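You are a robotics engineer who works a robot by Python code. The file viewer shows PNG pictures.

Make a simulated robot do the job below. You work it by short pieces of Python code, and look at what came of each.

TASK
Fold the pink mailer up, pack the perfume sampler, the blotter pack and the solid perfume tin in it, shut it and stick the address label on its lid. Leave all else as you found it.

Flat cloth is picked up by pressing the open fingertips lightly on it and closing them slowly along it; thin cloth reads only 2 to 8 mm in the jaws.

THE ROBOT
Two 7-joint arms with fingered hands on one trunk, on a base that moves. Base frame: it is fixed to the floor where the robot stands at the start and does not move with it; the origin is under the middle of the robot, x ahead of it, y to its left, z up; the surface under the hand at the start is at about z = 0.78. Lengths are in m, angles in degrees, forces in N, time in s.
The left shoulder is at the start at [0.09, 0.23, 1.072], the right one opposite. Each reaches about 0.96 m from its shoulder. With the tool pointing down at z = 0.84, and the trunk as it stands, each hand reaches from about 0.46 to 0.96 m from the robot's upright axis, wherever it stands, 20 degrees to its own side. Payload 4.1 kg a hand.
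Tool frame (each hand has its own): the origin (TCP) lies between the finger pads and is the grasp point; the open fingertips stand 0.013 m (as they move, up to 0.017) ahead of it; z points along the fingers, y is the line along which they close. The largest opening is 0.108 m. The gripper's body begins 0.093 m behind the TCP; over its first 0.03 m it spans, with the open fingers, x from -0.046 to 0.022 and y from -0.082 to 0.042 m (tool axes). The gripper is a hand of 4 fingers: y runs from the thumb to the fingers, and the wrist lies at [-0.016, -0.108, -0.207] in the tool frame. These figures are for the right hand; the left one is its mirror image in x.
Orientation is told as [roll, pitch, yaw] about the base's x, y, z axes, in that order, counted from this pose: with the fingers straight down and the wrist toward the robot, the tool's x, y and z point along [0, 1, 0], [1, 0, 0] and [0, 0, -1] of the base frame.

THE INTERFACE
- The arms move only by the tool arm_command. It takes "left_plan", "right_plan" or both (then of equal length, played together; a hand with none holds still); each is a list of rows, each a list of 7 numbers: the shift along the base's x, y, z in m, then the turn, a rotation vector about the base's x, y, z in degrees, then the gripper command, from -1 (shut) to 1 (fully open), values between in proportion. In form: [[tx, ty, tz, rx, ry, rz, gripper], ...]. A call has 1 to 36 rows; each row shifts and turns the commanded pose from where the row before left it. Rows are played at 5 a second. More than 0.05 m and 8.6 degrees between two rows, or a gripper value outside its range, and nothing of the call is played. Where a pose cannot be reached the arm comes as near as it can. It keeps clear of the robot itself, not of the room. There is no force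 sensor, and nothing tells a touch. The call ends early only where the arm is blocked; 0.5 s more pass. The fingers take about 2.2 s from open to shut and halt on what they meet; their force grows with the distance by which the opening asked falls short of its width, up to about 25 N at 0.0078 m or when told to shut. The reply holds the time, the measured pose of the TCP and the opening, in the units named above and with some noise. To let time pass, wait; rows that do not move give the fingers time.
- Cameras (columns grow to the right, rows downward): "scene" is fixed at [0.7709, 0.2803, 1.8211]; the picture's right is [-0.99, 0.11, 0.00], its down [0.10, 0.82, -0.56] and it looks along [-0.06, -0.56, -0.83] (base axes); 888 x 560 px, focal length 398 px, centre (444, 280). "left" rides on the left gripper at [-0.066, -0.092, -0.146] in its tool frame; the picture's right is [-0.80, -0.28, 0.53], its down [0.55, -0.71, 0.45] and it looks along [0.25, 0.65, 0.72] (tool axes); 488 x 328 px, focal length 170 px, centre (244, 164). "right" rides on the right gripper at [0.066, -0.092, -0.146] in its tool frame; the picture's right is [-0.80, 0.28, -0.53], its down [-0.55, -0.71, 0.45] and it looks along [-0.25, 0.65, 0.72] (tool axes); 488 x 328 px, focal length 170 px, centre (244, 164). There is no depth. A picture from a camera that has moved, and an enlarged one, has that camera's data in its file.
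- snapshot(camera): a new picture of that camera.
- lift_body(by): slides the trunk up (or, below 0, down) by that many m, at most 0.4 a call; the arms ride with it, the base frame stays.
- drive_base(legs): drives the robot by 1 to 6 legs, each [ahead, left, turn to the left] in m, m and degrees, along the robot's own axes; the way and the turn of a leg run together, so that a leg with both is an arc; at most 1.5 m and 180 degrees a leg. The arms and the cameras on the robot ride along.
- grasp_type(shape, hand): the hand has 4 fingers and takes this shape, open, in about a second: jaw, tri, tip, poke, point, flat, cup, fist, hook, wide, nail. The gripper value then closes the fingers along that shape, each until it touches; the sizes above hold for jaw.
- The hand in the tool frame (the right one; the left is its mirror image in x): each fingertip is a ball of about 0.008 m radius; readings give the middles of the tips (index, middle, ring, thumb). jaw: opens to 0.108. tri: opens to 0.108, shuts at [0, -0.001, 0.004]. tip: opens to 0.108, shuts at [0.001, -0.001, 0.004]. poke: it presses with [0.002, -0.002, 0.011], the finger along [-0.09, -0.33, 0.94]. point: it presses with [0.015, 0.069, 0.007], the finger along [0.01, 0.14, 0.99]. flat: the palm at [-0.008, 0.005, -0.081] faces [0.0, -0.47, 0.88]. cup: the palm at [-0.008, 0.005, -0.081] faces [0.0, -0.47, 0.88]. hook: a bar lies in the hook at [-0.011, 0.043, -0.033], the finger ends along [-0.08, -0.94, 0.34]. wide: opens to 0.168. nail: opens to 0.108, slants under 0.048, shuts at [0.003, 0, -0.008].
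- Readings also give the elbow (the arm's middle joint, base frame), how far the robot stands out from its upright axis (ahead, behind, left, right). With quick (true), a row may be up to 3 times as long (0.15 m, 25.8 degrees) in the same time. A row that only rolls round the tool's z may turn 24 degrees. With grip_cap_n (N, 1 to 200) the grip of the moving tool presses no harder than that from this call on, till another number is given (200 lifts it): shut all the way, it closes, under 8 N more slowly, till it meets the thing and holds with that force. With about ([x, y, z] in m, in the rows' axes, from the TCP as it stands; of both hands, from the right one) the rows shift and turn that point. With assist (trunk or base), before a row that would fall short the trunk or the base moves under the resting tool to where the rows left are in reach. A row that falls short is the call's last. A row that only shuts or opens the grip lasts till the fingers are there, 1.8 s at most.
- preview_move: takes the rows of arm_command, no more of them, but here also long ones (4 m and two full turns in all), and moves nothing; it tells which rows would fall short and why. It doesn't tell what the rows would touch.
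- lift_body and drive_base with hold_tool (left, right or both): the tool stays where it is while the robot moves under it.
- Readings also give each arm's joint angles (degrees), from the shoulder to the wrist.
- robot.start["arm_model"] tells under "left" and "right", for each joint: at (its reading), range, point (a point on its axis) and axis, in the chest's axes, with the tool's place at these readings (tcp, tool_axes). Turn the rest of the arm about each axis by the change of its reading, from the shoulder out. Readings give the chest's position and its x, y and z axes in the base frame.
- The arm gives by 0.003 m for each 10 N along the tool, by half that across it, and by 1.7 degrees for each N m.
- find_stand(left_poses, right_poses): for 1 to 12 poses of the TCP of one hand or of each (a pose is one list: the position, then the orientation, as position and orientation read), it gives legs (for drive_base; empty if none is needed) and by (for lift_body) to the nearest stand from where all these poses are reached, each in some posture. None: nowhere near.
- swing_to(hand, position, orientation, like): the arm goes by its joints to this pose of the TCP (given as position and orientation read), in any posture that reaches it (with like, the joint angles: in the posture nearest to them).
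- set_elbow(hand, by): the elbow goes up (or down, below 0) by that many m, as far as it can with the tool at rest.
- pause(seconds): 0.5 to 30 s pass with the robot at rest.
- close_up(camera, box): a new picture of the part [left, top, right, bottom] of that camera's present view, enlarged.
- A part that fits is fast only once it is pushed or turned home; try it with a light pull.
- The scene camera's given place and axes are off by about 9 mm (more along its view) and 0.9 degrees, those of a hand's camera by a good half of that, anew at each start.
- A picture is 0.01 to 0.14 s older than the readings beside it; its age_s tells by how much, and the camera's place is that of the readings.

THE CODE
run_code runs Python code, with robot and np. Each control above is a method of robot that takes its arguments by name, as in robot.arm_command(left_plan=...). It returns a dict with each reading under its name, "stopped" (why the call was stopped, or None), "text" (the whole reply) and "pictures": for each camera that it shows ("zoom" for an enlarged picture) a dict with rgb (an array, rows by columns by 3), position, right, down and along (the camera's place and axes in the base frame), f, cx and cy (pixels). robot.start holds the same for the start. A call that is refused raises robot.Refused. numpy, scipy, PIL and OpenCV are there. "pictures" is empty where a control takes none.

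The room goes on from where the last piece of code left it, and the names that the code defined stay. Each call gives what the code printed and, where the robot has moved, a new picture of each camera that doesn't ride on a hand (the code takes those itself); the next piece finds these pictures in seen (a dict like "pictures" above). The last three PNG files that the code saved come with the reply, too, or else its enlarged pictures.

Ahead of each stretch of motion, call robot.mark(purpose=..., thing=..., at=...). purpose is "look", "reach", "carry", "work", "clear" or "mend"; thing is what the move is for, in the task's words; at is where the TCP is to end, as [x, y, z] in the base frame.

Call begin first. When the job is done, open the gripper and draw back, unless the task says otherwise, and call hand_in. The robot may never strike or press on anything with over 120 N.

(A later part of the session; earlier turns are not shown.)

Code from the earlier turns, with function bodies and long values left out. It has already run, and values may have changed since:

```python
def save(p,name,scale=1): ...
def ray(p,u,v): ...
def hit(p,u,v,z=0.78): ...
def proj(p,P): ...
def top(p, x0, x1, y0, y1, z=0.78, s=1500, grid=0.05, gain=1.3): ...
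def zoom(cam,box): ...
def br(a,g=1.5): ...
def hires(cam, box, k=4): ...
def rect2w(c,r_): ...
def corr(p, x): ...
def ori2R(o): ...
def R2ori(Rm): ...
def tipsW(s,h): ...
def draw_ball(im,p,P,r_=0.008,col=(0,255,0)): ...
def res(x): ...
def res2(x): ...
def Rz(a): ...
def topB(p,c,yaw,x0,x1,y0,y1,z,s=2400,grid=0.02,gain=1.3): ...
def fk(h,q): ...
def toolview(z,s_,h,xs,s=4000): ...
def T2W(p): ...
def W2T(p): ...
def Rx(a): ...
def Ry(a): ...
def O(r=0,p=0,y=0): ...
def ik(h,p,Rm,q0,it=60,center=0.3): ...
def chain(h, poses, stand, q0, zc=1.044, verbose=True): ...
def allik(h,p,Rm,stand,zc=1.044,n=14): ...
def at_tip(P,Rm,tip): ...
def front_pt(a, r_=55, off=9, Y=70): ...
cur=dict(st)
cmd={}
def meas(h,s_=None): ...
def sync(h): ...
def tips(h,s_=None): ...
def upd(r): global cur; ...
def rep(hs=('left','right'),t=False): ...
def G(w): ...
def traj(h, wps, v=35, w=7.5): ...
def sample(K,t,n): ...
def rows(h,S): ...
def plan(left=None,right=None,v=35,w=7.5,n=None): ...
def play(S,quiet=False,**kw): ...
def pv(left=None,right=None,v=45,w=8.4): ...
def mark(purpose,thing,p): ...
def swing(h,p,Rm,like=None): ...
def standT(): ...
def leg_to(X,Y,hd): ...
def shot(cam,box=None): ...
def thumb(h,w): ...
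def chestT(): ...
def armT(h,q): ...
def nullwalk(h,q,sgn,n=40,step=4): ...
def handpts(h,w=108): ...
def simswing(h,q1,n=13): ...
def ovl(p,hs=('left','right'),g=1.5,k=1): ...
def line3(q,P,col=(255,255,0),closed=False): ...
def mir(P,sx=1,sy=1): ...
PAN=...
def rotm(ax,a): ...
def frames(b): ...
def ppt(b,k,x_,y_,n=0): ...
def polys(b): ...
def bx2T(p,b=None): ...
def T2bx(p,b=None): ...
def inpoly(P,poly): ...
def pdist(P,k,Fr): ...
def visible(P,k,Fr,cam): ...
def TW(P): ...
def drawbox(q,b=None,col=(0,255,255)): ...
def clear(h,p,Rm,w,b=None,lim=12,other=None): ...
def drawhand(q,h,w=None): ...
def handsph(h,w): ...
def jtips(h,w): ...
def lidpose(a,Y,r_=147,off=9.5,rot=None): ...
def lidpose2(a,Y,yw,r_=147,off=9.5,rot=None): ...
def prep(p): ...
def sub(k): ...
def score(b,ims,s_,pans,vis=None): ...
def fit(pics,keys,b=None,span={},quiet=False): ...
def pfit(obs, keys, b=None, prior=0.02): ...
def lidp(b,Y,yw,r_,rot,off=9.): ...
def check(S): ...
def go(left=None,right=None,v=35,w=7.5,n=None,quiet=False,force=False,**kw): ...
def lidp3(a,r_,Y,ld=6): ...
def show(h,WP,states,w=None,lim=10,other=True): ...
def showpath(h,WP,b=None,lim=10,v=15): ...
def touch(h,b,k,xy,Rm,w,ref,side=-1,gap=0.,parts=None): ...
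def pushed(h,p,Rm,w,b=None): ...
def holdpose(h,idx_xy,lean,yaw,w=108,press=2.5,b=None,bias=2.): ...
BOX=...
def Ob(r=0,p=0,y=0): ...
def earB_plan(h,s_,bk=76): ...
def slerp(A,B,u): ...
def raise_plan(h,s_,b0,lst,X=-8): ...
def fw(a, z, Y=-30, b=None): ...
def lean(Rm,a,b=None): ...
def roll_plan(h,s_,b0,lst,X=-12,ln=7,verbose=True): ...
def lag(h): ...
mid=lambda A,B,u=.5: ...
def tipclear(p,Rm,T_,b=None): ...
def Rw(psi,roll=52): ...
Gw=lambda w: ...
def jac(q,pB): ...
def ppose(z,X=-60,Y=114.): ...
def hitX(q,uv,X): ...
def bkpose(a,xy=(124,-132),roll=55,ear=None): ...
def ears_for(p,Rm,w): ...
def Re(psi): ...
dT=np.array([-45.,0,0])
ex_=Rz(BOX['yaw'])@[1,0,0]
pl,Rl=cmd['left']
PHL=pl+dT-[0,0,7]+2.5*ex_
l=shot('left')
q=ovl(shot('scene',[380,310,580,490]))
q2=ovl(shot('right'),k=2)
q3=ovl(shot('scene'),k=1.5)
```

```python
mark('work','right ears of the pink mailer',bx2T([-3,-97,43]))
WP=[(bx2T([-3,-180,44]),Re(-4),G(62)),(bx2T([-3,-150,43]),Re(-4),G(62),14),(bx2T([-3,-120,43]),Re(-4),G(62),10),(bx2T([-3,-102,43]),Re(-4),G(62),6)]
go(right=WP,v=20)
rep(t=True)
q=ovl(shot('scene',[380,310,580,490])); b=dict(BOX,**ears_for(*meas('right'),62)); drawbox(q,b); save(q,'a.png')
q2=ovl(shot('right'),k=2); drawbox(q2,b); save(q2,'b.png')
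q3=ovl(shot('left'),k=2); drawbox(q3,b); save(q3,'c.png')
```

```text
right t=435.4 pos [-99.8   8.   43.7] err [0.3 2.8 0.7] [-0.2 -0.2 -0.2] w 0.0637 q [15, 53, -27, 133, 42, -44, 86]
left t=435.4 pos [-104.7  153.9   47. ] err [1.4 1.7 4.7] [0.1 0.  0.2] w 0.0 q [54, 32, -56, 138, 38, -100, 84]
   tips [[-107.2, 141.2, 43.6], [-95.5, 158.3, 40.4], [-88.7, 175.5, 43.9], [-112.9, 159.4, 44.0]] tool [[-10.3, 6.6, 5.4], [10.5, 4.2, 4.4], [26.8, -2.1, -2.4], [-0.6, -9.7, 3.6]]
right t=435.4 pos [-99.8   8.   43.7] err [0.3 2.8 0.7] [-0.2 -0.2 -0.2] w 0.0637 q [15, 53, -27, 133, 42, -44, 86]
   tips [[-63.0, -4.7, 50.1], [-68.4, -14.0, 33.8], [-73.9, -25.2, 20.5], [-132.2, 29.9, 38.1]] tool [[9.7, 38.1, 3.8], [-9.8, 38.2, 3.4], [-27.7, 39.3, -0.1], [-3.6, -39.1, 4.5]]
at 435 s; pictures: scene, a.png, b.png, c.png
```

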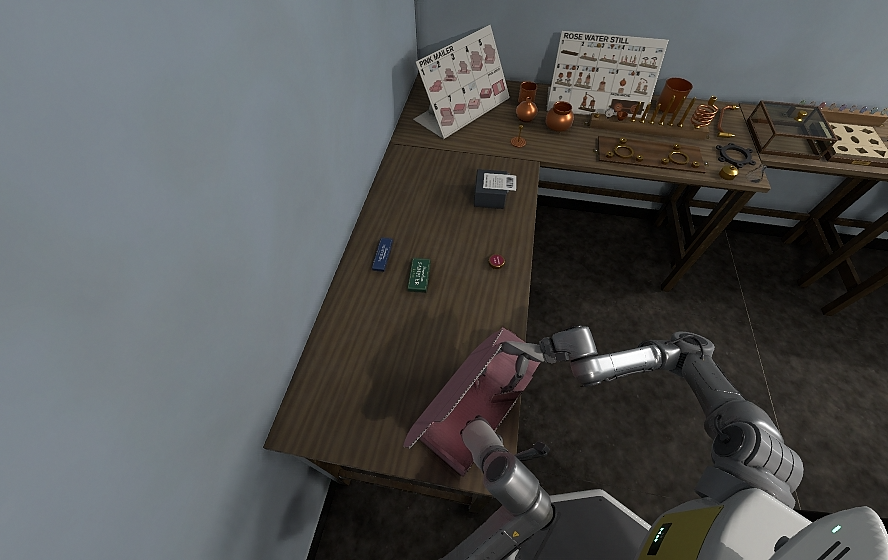

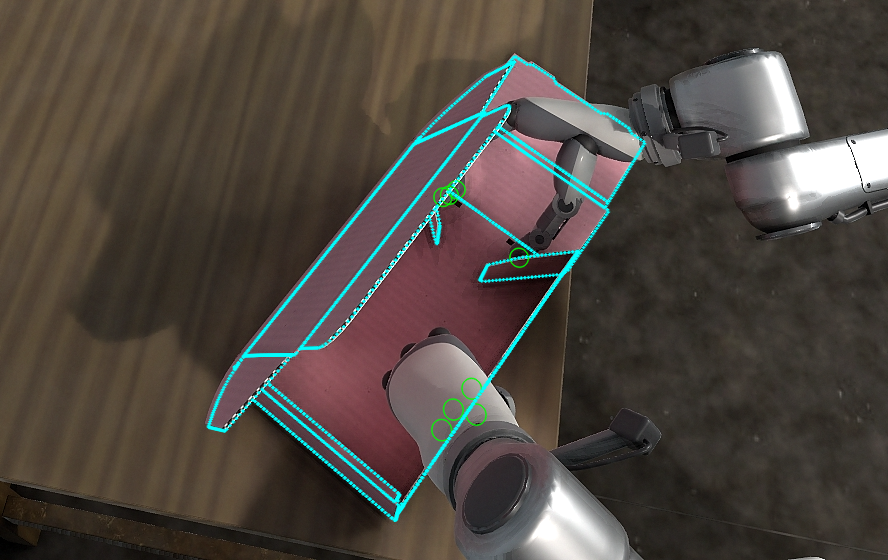

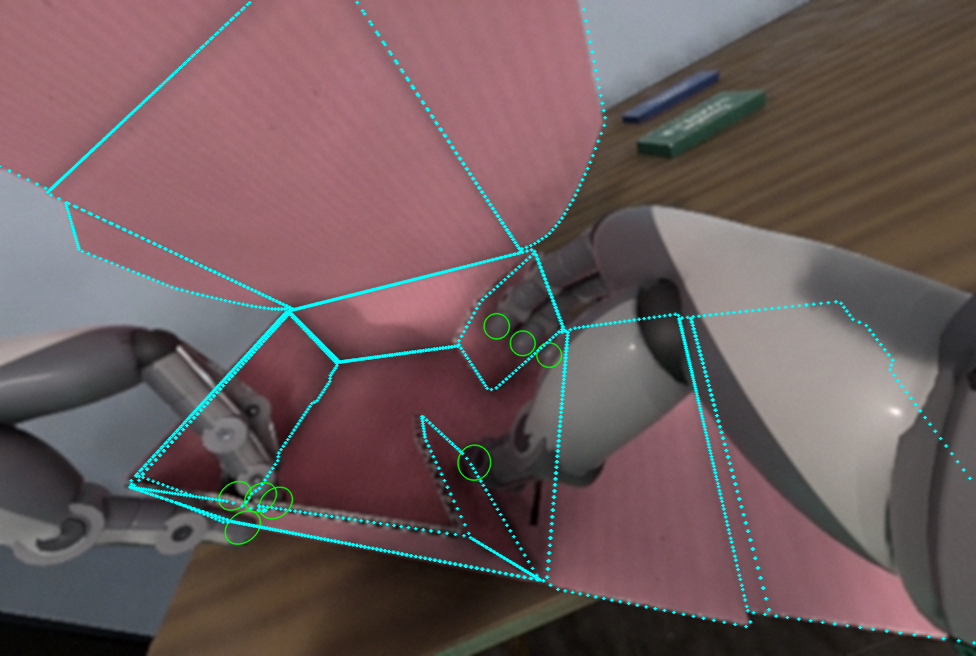

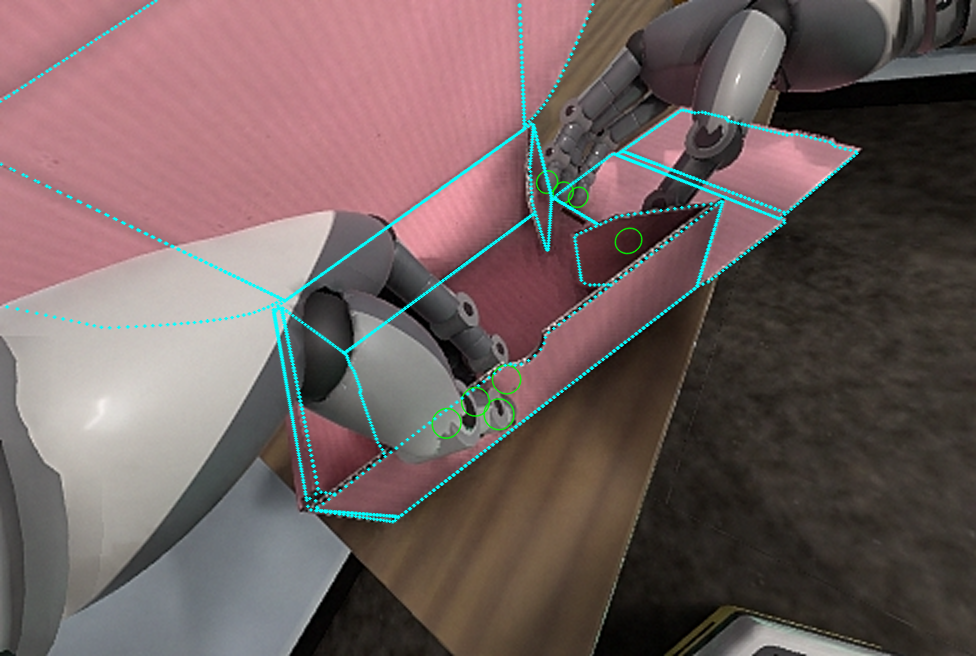

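```python
go(right=[(bx2T([-3,-97,43]),Re(-4),G(62),4)],v=20)
upd(robot.pause(seconds=9))
print(ears_for(*meas('right'),62))
b0=dict(BOX,earFR=84,earBR=84)
for X in (-50,-30,-8):
    W_,S_=raise_plan('right','R',b0,[(0,0,54,-80,30,80),(20,0,54,-82,34,84),(45,2,54,-80,38,88),(70,4,54,-72,44,90),(92,8,54,-64,52,90)],X=X)
    print('X',X); 
    for wp,b in zip(W_,S_): print(np.round(wp[0]),np.round(T2bx(wp[0])),clear('right',wp[0],wp[1],54*(wp[2]+1),b,14,other=(*cmd['left'],0)))
print([np.round(ppt(BOX,'innerR',x,y)) for x,y in((-70,-267),(70,-267),(0,-267),(-73,-198),(-76,-120))])
q=ovl(shot('scene',[380,310,580,490])); b=dict(BOX,**ears_for(*meas('right'),62)); drawbox(q,b); save(q,'a.png')
```

```text
right t=436.3 pos [-97.3  11.1  43.1] err [0.5 1.5 0.1] [-0.3 -0.3 -0.1] w 0.0613 q [16, 53, -27, 133, 41, -44, 86]
{'earFR': np.float64(137.0), 'earBR': np.float64(134.0)}
X -50
[-223. -107.  -49.] [ -61. -258.  -49.] middle/innerR 0, ring/TABLE 10
[-221. -105.    6.] [ -61. -255.    6.] middle/innerR -0
[-208.  -80.   61.] [ -60. -227.   61.] index/innerR 0
[-188.  -41.   93.] [ -60. -183.   93.] index/innerR 0
[-166.    2.  102.] [ -60. -135.  102.] index/innerR 0
X -30
[-205. -116.  -49.] [ -41. -258.  -49.] middle/innerR 0, ring/TABLE -7
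[-203. -114.    6.] [ -41. -255.    6.] middle/innerR -0
[-190.  -89.   61.] [ -40. -227.   61.] index/innerR 0
[-170.  -50.   93.] [ -40. -183.   93.] index/innerR 0
[-148.   -7.  102.] [ -40. -135.  102.] index/innerR 0
X -8
[-186. -126.  -48.] [ -19. -258.  -48.] middle/innerR 0, ring/TABLE -9
[-184. -124.    6.] [ -19. -255.    6.] middle/innerR 0, thumb/TABLE -5
[-171.  -99.   61.] [ -18. -227.   61.] index/innerR 0
[-150.  -60.   93.] [ -18. -183.   93.] index/innerR 0
[-128.  -17.  102.] [ -18. -135.  102.] index/innerR -0
[array([-235., -111.,   -2.]), array([-110., -175.,   -2.]), array([-173., -143.,   -2.]), array([-206.,  -48.,   -2.]), array([-173.,   22.,   -2.])]
at 445 s; pictures: scene, a.png
```

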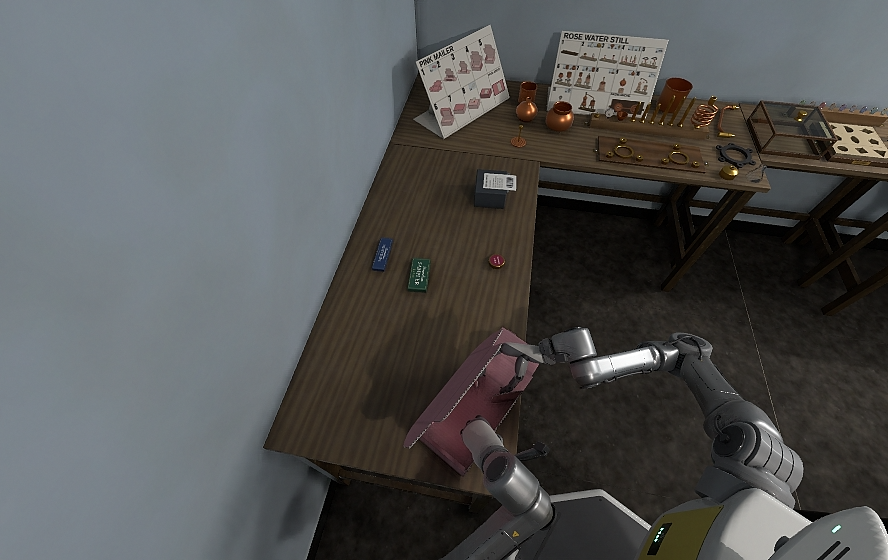

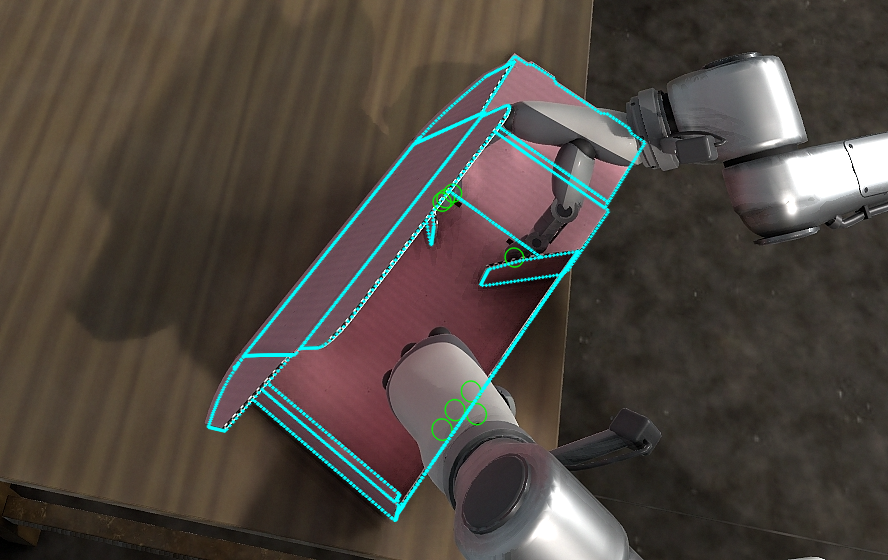

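```python
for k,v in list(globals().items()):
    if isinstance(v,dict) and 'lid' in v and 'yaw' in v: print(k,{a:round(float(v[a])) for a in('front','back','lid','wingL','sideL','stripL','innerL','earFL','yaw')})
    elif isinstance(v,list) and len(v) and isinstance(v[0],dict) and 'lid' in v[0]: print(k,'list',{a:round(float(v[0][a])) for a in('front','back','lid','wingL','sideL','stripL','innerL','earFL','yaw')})
import os,glob
print(sorted(glob.glob('*.png'),key=os.path.getmtime)[-40:], os.getcwd())
```

```text
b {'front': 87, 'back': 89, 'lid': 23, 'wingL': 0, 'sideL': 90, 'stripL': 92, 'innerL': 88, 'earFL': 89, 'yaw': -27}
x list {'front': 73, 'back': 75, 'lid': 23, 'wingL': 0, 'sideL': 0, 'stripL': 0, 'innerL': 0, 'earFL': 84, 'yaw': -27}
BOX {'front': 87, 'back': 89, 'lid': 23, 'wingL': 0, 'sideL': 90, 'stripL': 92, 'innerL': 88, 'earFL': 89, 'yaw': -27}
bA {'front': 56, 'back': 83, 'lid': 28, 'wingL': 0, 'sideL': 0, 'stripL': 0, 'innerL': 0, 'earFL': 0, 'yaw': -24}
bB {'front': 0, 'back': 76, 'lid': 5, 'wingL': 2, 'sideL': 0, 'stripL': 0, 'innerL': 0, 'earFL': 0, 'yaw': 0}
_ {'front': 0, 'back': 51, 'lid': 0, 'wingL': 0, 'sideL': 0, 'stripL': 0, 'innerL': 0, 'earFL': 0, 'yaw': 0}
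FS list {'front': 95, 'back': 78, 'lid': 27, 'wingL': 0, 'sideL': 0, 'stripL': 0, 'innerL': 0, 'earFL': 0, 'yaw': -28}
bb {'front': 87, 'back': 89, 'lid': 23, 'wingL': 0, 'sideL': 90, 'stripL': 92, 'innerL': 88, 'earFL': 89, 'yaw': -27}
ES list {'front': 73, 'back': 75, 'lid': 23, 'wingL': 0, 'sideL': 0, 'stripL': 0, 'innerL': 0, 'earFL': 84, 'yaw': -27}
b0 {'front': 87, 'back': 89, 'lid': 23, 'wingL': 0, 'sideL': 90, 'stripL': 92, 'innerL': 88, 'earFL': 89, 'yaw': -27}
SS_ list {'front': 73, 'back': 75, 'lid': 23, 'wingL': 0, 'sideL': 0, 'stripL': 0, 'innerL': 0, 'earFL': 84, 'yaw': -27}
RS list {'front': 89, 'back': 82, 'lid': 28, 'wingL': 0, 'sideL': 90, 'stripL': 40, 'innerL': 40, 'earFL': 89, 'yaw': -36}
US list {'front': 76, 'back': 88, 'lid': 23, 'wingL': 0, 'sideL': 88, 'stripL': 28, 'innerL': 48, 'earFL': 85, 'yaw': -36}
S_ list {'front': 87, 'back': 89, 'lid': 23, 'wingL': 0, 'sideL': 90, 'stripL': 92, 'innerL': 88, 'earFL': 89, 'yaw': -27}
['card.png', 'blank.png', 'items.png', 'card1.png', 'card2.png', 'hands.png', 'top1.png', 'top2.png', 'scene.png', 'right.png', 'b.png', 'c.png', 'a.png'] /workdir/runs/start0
at 445 s; pictures: none, as the robot has not moved
```

```python
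b0=dict(BOX,earFR=84,earBR=84)
A,nm=handsph('right',62); print(sorted(set(nm)))
def thumb_raise(a,r_,X,pit,yw,wv,**st):
    b=dict(b0,sideR=a,**st); Rm=Ob(0,pit,yw)
    p=touch('right',b,'innerR',(X,-r_-120.5),Rm,wv,jtips('right',wv)[3],parts=['thumb'])
    return (p,Rm,G(wv)),b
LST=[(0,128,-50,-86,84,62,{}),(20,124,-42,-84,86,62,{}),(40,118,-22,-79,88,62,{}),(60,112,-8,-72,90,62,{}),(61,112,44,-72,90,62,dict(lid=8,wingR=-12)),(78,112,44,-74,90,62,dict(lid=8,wingR=-12)),(88,108,20,-80,90,62,dict(lid=2,back=86))]
RW=[];RS=[]
for a,r_,X,pit,yw,wv,st in LST:
    wp,b=thumb_raise(a,r_,X,pit,yw,wv,**st); RW.append(wp); RS.append(b)
    print(a,np.round(wp[0]),np.round(T2bx(wp[0])),'ring',np.round(T2bx(wp[0]+wp[1]@jtips('right',wv)[2])),'thumb',np.round(T2bx(wp[0]+wp[1]@jtips('right',wv)[3])),clear('right',wp[0],wp[1],wv,b,14,other=(*cmd['left'],0)))
W2_,S2_=roll_plan('right','R',dict(b0,lid=5),[(90,6,3,54,54,129.6),(90,30,15,54,54,129.6),(90,55,28,53,54,129.6),(90,80,40,51,54,129.6),(90,98,48,49,50,129.5),(90,116,56,47,46,129.5),(90,135,65,45,42,129.4),(90,152,74,44,37,129.4),(90,166,82,43,33,129.4)],X=-6,ln=5)
st=standT(); print(st)
chain('right',[('out',bx2T([-10,-210,52]),Re(-4))]+[('r%d'%i,w[0],w[1]) for i,w in enumerate(RW)]+[('roll%d'%i,w[0],w[1]) for i,w in enumerate(W2_)],st,cur['right_joint angles'])
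```

```text
['cam', 'flange', 'index', 'middle', 'palm', 'ring', 'thumb', 'wrist']
0 [-212. -102.   28.] [ -54. -248.   28.] ring [ -25. -248.   67.] thumb [ -50. -249.  -11.] thumb/innerR 0
20 [-200.  -97.   71.] [ -45. -238.   71.] ring [ -17. -236.  110.] thumb [ -42. -240.   33.] thumb/innerR -0
40 [-170.  -82.  106.] [ -25. -211.  106.] ring [   3. -204.  144.] thumb [ -22. -216.   68.] thumb/innerR -0
60 [-141.  -55.  128.] [ -12. -175.  128.] ring [  16. -162.  165.] thumb [  -8. -184.   91.] ring/wingR 11, thumb/innerR 0
61 [-94. -78. 129.] [  40. -173.  129.] ring [  68. -160.  166.] thumb [  44. -182.   92.] ring/wingR -1, thumb/innerR 0
78 [-81. -52. 144.] [  40. -144.  144.] ring [  68. -133.  181.] thumb [  44. -152.  106.] ring/wingR -8, thumb/innerR 0
88 [-95. -28. 144.] [  16. -129.  144.] ring [  44. -122.  183.] thumb [  20. -133.  106.] thumb/innerR 0, wrist/TABLE 13
6 pit -85 w 61 [ -13. -130.   94.] thumb/earFR -3, thumb/earBR 5, thumb/sideR 1, index/innerR 0, wrist/TABLE -37
30 pit -68 w 63 [ -13. -118.   94.] thumb/earFR -3, thumb/earBR 5, thumb/sideR 1, thumb/stripR 8, index/innerR 0
55 pit -49 w 62 [ -14. -107.   88.] thumb/earFR -4, thumb/earBR 6, thumb/sideR 1, thumb/stripR 7, index/innerR 0
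80 pit -32 w 57 [ -15. -100.   78.] thumb/earFR -4, thumb/earBR 8, thumb/sideR 0, thumb/stripR 7, index/innerR 0
98 pit -22 w 53 [-15. -99.  68.] thumb/earFR -5, thumb/sideR 0, index/innerR 0
116 pit -14 w 46 [ -16. -100.   58.] thumb/earFR -4, thumb/sideR 0, thumb/stripR 8, index/innerR 0
135 pit -5 w 37 [ -16. -103.   49.] thumb/earFR -4, thumb/sideR 0, thumb/stripR 7, index/innerR 0
152 pit 0 w 27 [ -16. -107.   42.] thumb/earFR -4, thumb/sideR 0, thumb/stripR 7, index/innerR 0
166 pit 3 w 18 [ -16. -112.   37.] thumb/earFR -3, thumb/sideR 1, thumb/stripR 7, index/innerR 0
(np.float64(-535.7341773433889), np.float64(396.2268604353907), np.float64(-27.177528395307192))
out        [ 10  73 -21 128  70 -27  70] err 0.000 0.0 margin 16 elbow [-687 -198  149] wrist [-343 -189  148]
r0         [  15   19   32   83  138 -100  -64] err 0.000 0.0 margin 14 elbow [-533  -26  -74] wrist [-315 -290  -65]
r1         [ 17  20  31  88 137 -97 -58] err 0.000 0.0 margin 18 elbow [-521  -36  -67] wrist [-299 -291  -15]
r2         [ 21  22  27  91 134 -93 -55] err 0.000 0.0 margin 22 elbow [-502  -55  -51] wrist [-265 -285   39]
r3         [ 24  25  21  95 130 -89 -52] err 0.000 0.0 margin 26 elbow [-487  -75  -33] wrist [-232 -268   89]
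r4         [ 32  25  21  84 127 -92 -55] err 0.000 0.0 margin 23 elbow [-442  -86   -7] wrist [-185 -290   91]
r5         [ 32  22  20  87 126 -88 -54] err 0.000 0.0 margin 26 elbow [-432  -71  -14] wrist [-171 -263   97]
r6         [ 28  18  21  92 129 -86 -53] err 0.000 0.0 margin 29 elbow [-443  -42  -40] wrist [-182 -233   74]
roll0      [ 23  15  22  90 134 -91 -64] err 0.000 0.0 margin 23 elbow [-466  -16  -64] wrist [-199 -218    5]
roll1      [ 23  25  13  99 127 -84 -60] err 0.000 0.0 margin 30 elbow [-491  -66  -41] wrist [-207 -220   74]
roll2      [ 25  36   2 107 119 -77 -54] err 0.000 0.0 margin 36 elbow [-509 -122    2] wrist [-206 -202  141]
roll3      [ 32  48 -12 114 111 -70 -46] err 0.000 0.0 margin 30 elbow [-515 -175   70] wrist [-196 -169  198]
roll4      [ 37  55 -22 117 107 -66 -41] err 0.000 0.0 margin 27 elbow [-512 -198  115] wrist [-188 -146  219]
roll5      [ 44  60 -32 119 104 -64 -36] err 0.000 0.0 margin 25 elbow [-503 -212  158] wrist [-180 -124  235]
roll6      [ 52  63 -43 121 100 -62 -31] err 0.000 0.0 margin 23 elbow [-491 -220  198] wrist [-171 -102  246]
roll7      [ 57  64 -50 121  97 -62 -28] err 0.000 0.0 margin 22 elbow [-481 -221  221] wrist [-165  -88  250]
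roll8      [ 59  64 -53 122  95 -63 -26] err 0.000 0.0 margin 22 elbow [-477 -222  231] wrist [-163  -82  250]
at 445 s; pictures: none, as the robot has not moved
```

```python
R1=RW[0][1]; p1=RW[0][0]
WP=[(bx2T([-3,-150,45]),Re(-4),G(62),25),(bx2T([-6,-200,54]),slerp(Re(-4),R1,.08),G(62)),(bx2T([-35,-262,66]),slerp(Re(-4),R1,.55),G(62)),(bx2T([-60,-296,46]),slerp(Re(-4),R1,.92),G(62)),(bx2T([-60,-288,24]),R1,G(62),15),(p1-[0,0,5],R1,G(62),15)]
showpath('right',WP,b0,lim=10)
S=plan(right=WP); print(len(S['right']), check(S))
```

```text
0 [-105.   -3.   44.] thumb/earFR -9, index/earBR -7
1 [-111.  -17.   44.] thumb/earFR -7, index/earBR -7
2 [-118.  -30.   45.] thumb/earFR 7, index/earBR 5
19 [-229. -125.   24.] thumb/innerR 7
20 [-220. -113.   23.] thumb/innerR 5
21 [-212. -102.   23.] thumb/innerR 5
19 True
at 445 s; pictures: scene
```

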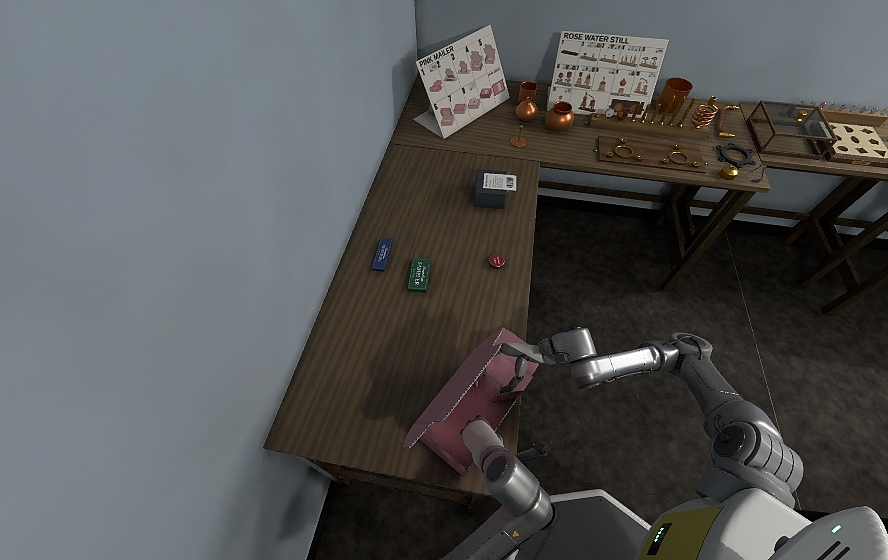

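```python
mark('reach','right side wall of the pink mailer',p1)
go(right=WP)
rep(('left','right'),t=True)
q=ovl(shot('scene',[380,290,610,490])); drawbox(q,b0); save(q,'a.png')
q2=ovl(shot('right'),k=2); drawbox(q2,b0); save(q2,'b.png')
q3=ovl(shot('left'),k=2); drawbox(q3,b0); save(q3,'c.png')
```

```text
right t=449.6 pos [-210.5  -99.8   22. ] err [ 1.2  1.8 -1.1] [ 0.1 -0.  -0.1] w 0.0609 q [23, 62, -59, 81, 20, 88, 45]
left t=449.6 pos [-105.   153.5   46.9] err [1.1 1.3 4.6] [-0.1  0.2  0.1] w 0.0 q [54, 32, -56, 138, 37, -100, 84]
   tips [[-106.6, 143.0, 43.0], [-96.8, 158.8, 41.7], [-89.0, 175.0, 43.7], [-113.2, 158.9, 43.9]] tool [[-8.0, 5.8, 5.5], [10.2, 2.8, 3.0], [26.8, -2.1, -2.4], [-0.6, -9.7, 3.6]]
right t=449.6 pos [-210.5  -99.8   22. ] err [ 1.2  1.8 -1.1] [ 0.1 -0.  -0.1] w 0.0609 q [23, 62, -59, 81, 20, 88, 45]
   tips [[-214.2, -89.8, 59.8], [-199.0, -100.2, 59.9], [-185.9, -112.9, 61.2], [-206.8, -101.6, -16.1]] tool [[8.6, 38.1, 3.8], [-9.8, 38.2, 3.4], [-27.7, 39.3, -0.1], [-4.1, -38.0, 3.1]]
at 450 s; pictures: scene, a.png, b.png, c.png
```

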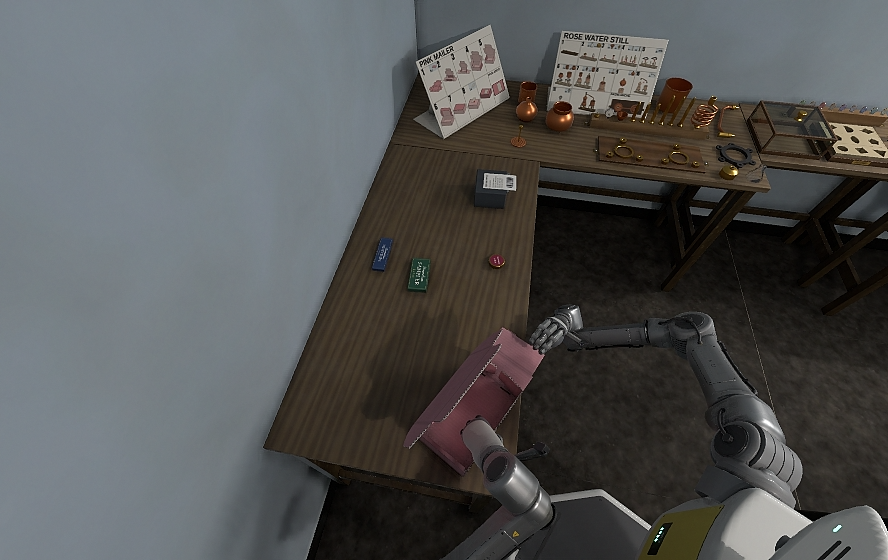

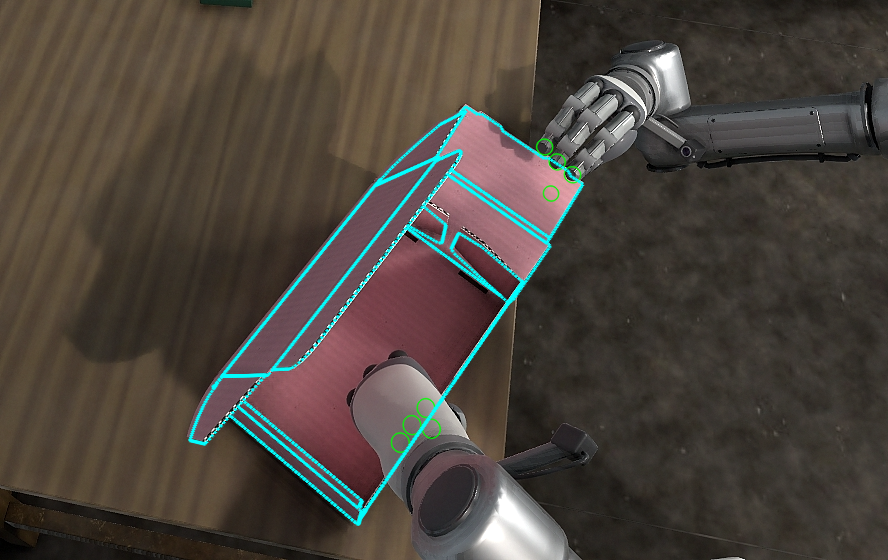

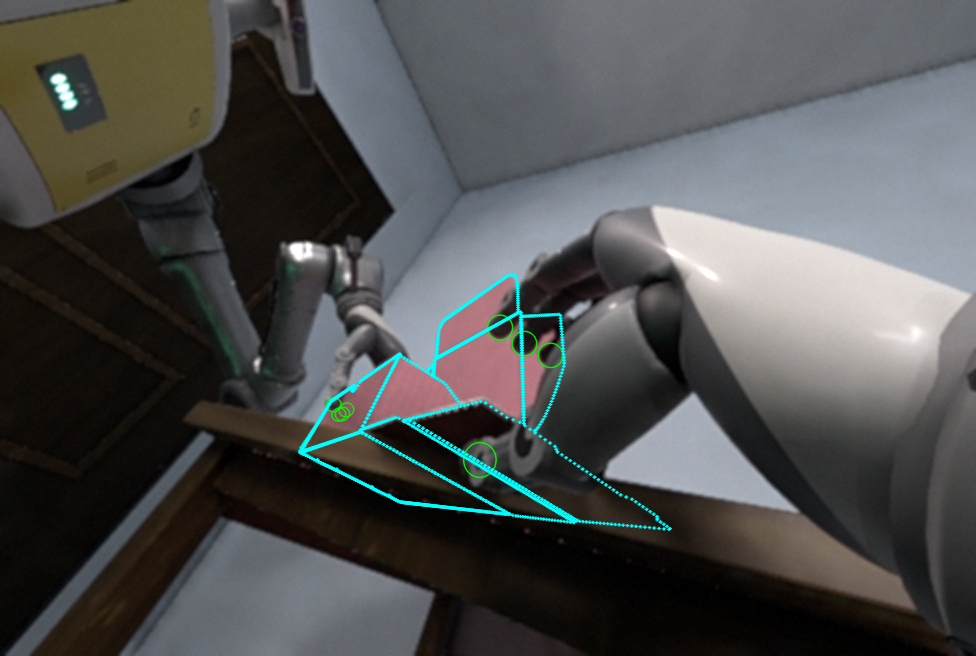

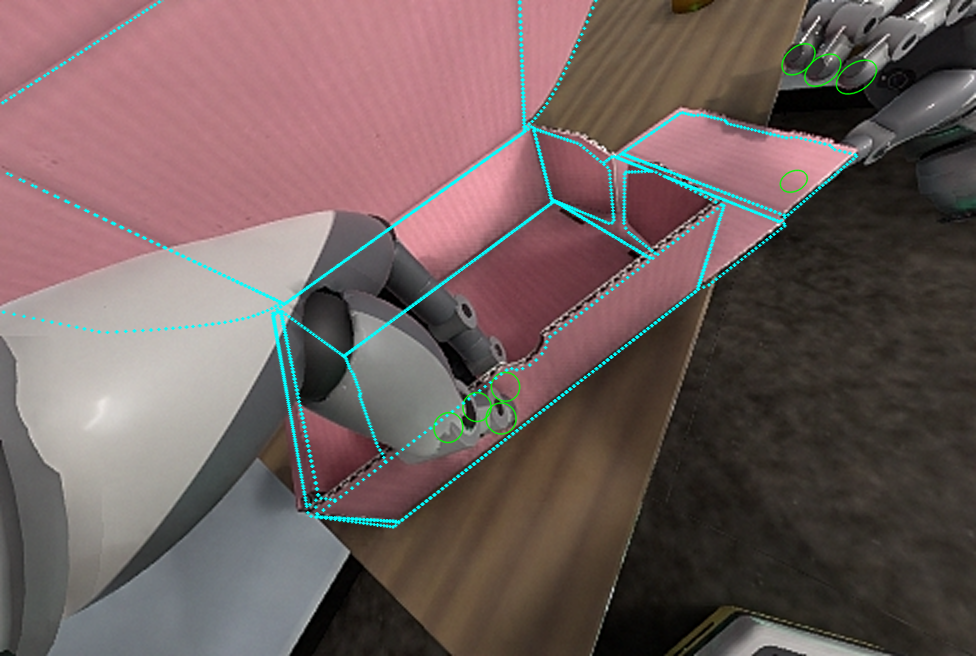

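```python
mark('work','right side wall of the pink mailer',RW[3][0])
go(right=[RW[0]+(6,),RW[1]+(9,),RW[2]+(10,)],v=12)
rep(('left','right'),t=False)
b=dict(RS[2])
q=ovl(shot('scene',[380,290,610,490])); drawbox(q,b); save(q,'a.png')
q3=ovl(shot('left'),k=2); drawbox(q3,b); save(q3,'c.png')
```

```text
right t=452.3 pos [-169.1  -80.1  105.9] err [ 0.9  1.9 -0. ] [-0.1  0.  -0.2] w 0.0609 q [32, 68, -58, 90, 20, 77, 53]
left t=452.3 pos [-104.9  153.3   46.9] err [1.1 1.1 4.6] [-0.1  0.1 -0. ] w 0.0 q [54, 32, -56, 138, 38, -100, 84]
right t=452.3 pos [-169.1  -80.1  105.9] err [ 0.9  1.9 -0. ] [-0.1  0.  -0.2] w 0.0609 q [32, 68, -58, 90, 20, 77, 53]
at 452 s; pictures: scene, a.png, c.png
```

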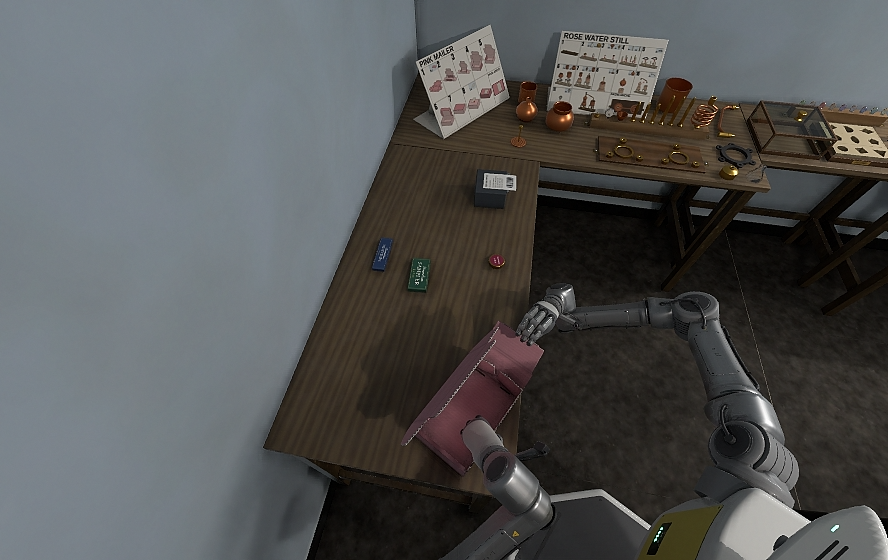

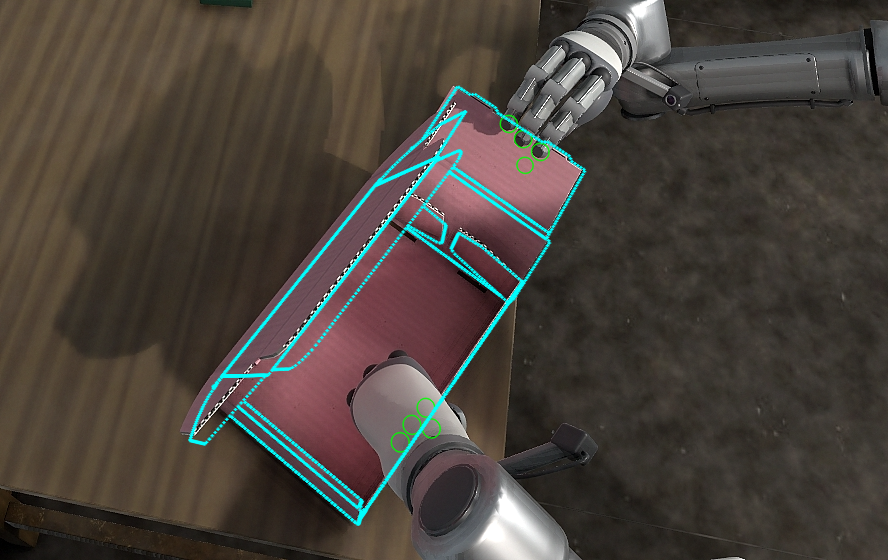

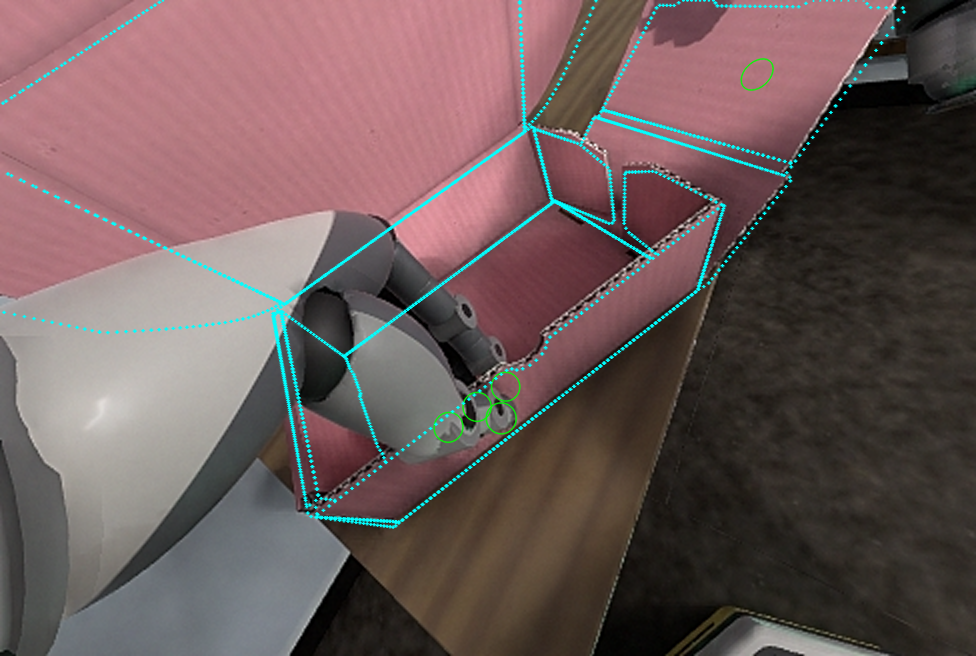

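```python
go(right=[RW[3]+(10,),RW[4]+(14,)],v=12)
rep(('left','right'),t=False)
b=dict(RS[4],back=85)
q=ovl(shot('scene',[380,290,610,490])); save(q,'b.png'); drawbox(q,b); save(q,'a.png')
q3=ovl(shot('left'),k=2); drawbox(q3,b); save(q3,'c.png')
```

```text
right t=454.6 pos [-92.  -75.7 129.4] err [ 1.8  2.  -0.1] [0.2 0.1 0. ] w 0.0625 q [45, 63, -62, 80, 15, 74, 62]
left t=454.6 pos [-106.1  152.3   47.9] err [-0.1  0.1  5.6] [-0.   0.1  0.2] w 0.0 q [54, 32, -56, 138, 38, -100, 84]
right t=454.6 pos [-92.  -75.7 129.4] err [ 1.8  2.  -0.1] [0.2 0.1 0. ] w 0.0625 q [45, 63, -62, 80, 15, 74, 62]
at 455 s; pictures: scene, b.png, a.png, c.png
```

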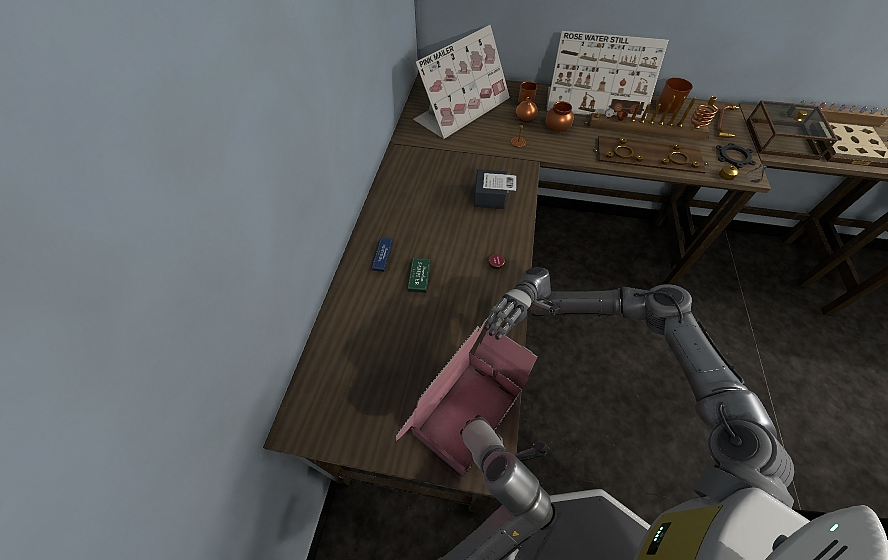

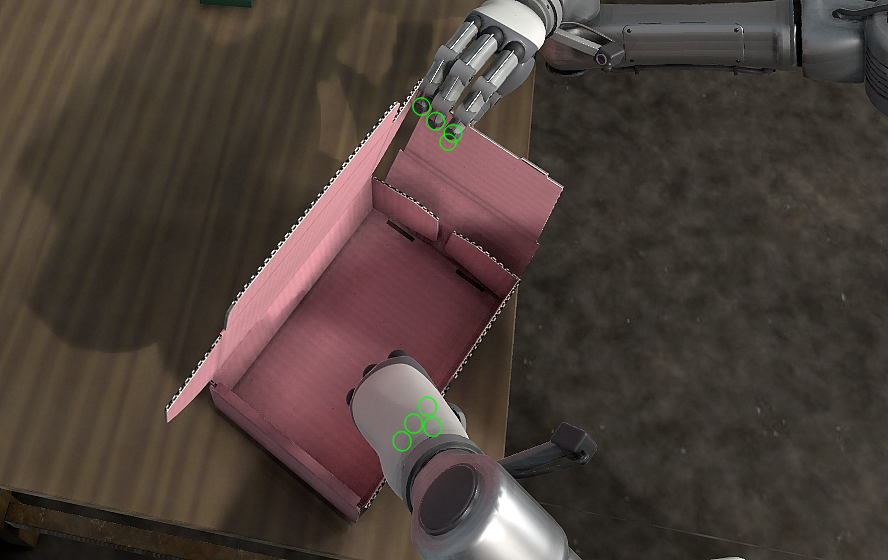

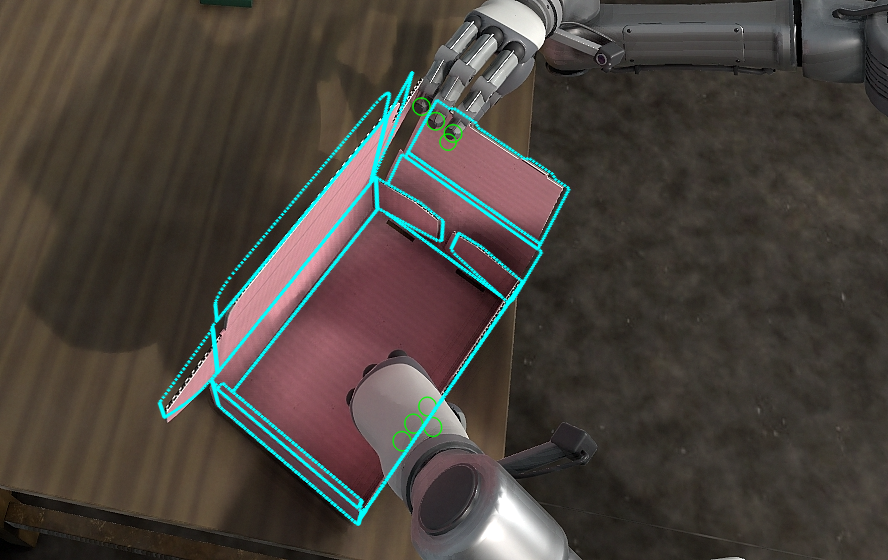

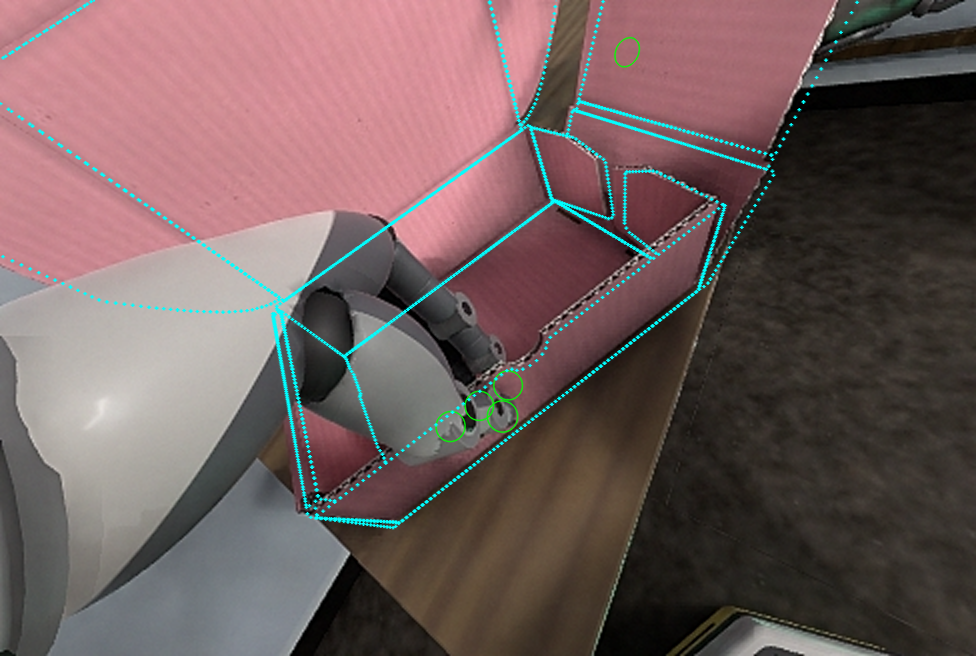

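```python
qq=shot('scene',[380,290,610,490])
b=pfit([(qq,'innerR',(-70.4,-267.3),(562,187)),(qq,'sideR',(-78,-192),(538,243)),(qq,'sideR',(78,-192),(399,150)),(qq,'sideL',(-78,192),(357,521)),(qq,'back',(147.5,-118),(374,178)),(qq,'back',(147.5,118),(211,383)),(qq,'front',(-147,-118),(519,279))],['x','y','yaw','sideR','back'],dict(RS[4],back=85))
BOX.update(x=b['x'],y=b['y'],yaw=b['yaw'],front=88); ex_=Rz(BOX['yaw'])[:,0]; ey_=Rz(BOX['yaw'])[:,1]
b0=dict(BOX,earFR=89,earBR=89,lid=3,back=86)
TW_=[];TS_=[]
for a,r_,X,pit,yw,wv,st in [(78,112,44,-74,90,62,dict(lid=12,wingR=-3)),(86,108,22,-82,86,62,{}),(82,84,-4,-87,76,62,{})]:
    wp,b=thumb_raise(a,r_,X,pit,yw,wv,**st); TW_.append(wp); TS_.append(b)
    print(a,np.round(wp[0]),np.round(T2bx(wp[0])),'idx',np.round(T2bx(wp[0]+wp[1]@jtips('right',wv)[0])),'thumb',np.round(T2bx(wp[0]+wp[1]@jtips('right',wv)[3])),clear('right',wp[0],wp[1],wv,b,14,other=(*cmd['left'],0)))
for a,th,zt,pit,yw in[(82,0,56,-85,75),(88,14,54,-77,80)]:
    b=dict(b0,sideR=a,stripR=th/2,innerR=th/2); Rm=Ob(0,pit,yw); p=touch('right',b,'sideR',(-6,-120.5-zt),Rm,62,jtips('right',62)[3],parts=['thumb']); TW_.append((p,Rm,G(62))); TS_.append(b)
    print(a,np.round(p),np.round(T2bx(p)),'idx',np.round(T2bx(p+Rm@jtips('right',62)[0])),clear('right',p,Rm,62,b,14,other=(*cmd['left'],0)))
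```

```text
{'x': -47.1, 'y': 95.8, 'yaw': -26.4, 'sideR': 58.7, 'back': 87.6} res mm [4.3 5.5 3.6 8.  1.3 2.  1.4]
78 [-75. -51. 144.] [  40. -144.  144.] idx [  31. -130.  179.] thumb [  44. -152.  106.] ring/wingR -8, thumb/innerR 0
86 [-90. -32. 144.] [  19. -134.  144.] idx [  10. -124.  181.] thumb [  22. -137.  105.] thumb/innerR -0, wrist/TABLE 6
82 [-117.  -27.  119.] [  -8. -141.  119.] idx [ -15. -133.  157.] thumb [  -4. -141.   80.] thumb/sideR 6, thumb/stripR 2, thumb/innerR 0, wrist/TABLE 7
82 [-116.  -21.   91.] [  -9. -135.   91.] idx [ -16. -126.  129.] thumb/earFR 9, thumb/earBR 14, thumb/sideR 0, thumb/stripR 9, index/innerR -9, wrist/TABLE -0
88 [-110.  -12.   90.] [  -8. -125.   90.] idx [ -15. -111.  126.] thumb/earFR 3, thumb/earBR 9, thumb/sideR 0, thumb/stripR 11, index/innerR -8, wrist/TABLE 3
at 455 s; pictures: 743_zoom.png
```

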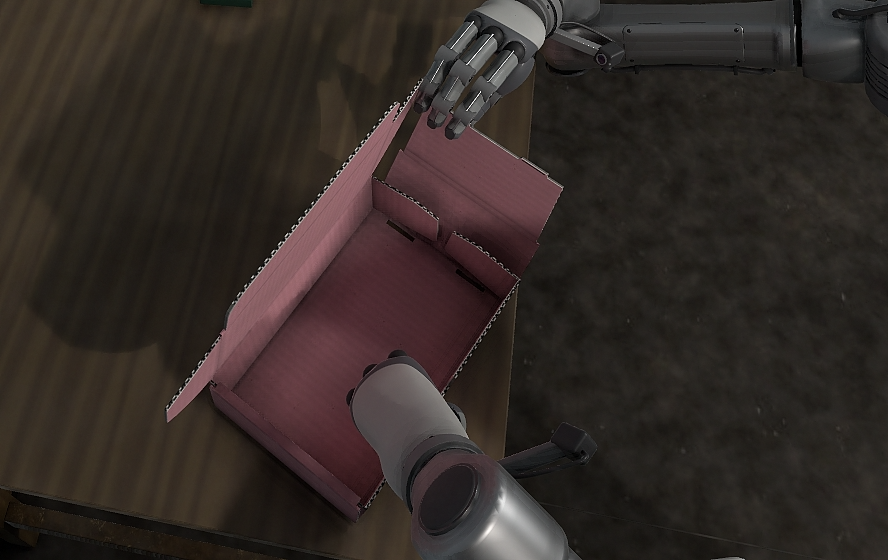

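```python
BOX.update(x=-50.9,y=94.6,yaw=-27.1)
b=pfit([(qq,'innerR',(-70.4,-267.3),(562,187)),(qq,'sideR',(-78,-192),(538,243)),(qq,'sideR',(78,-192),(399,150)),(qq,'back',(147.5,-118),(374,178)),(qq,'back',(147.5,118),(211,383)),(qq,'front',(-147,-118),(519,279)),(qq,'base',(40.4,-114),(400,230)),(qq,'base',(-40.4,-114),(471,280))],['x','y','yaw','sideR','back','front','innerR'],dict(RS[4],back=85))
q=ovl(qq); drawbox(q,b); save(q,'a.png')
q3=ovl(shot('left'),k=2); drawbox(q3,b); save(q3,'c.png')
```

```text
{'x': -47.4, 'y': 93.2, 'yaw': -26.4, 'sideR': 56.2, 'back': 88.3, 'front': 86.0, 'innerR': 13.4} res mm [0.5 1.6 0.6 1.3 1.  1.1 1.4 2. ]
at 455 s; pictures: a.png, c.png
```

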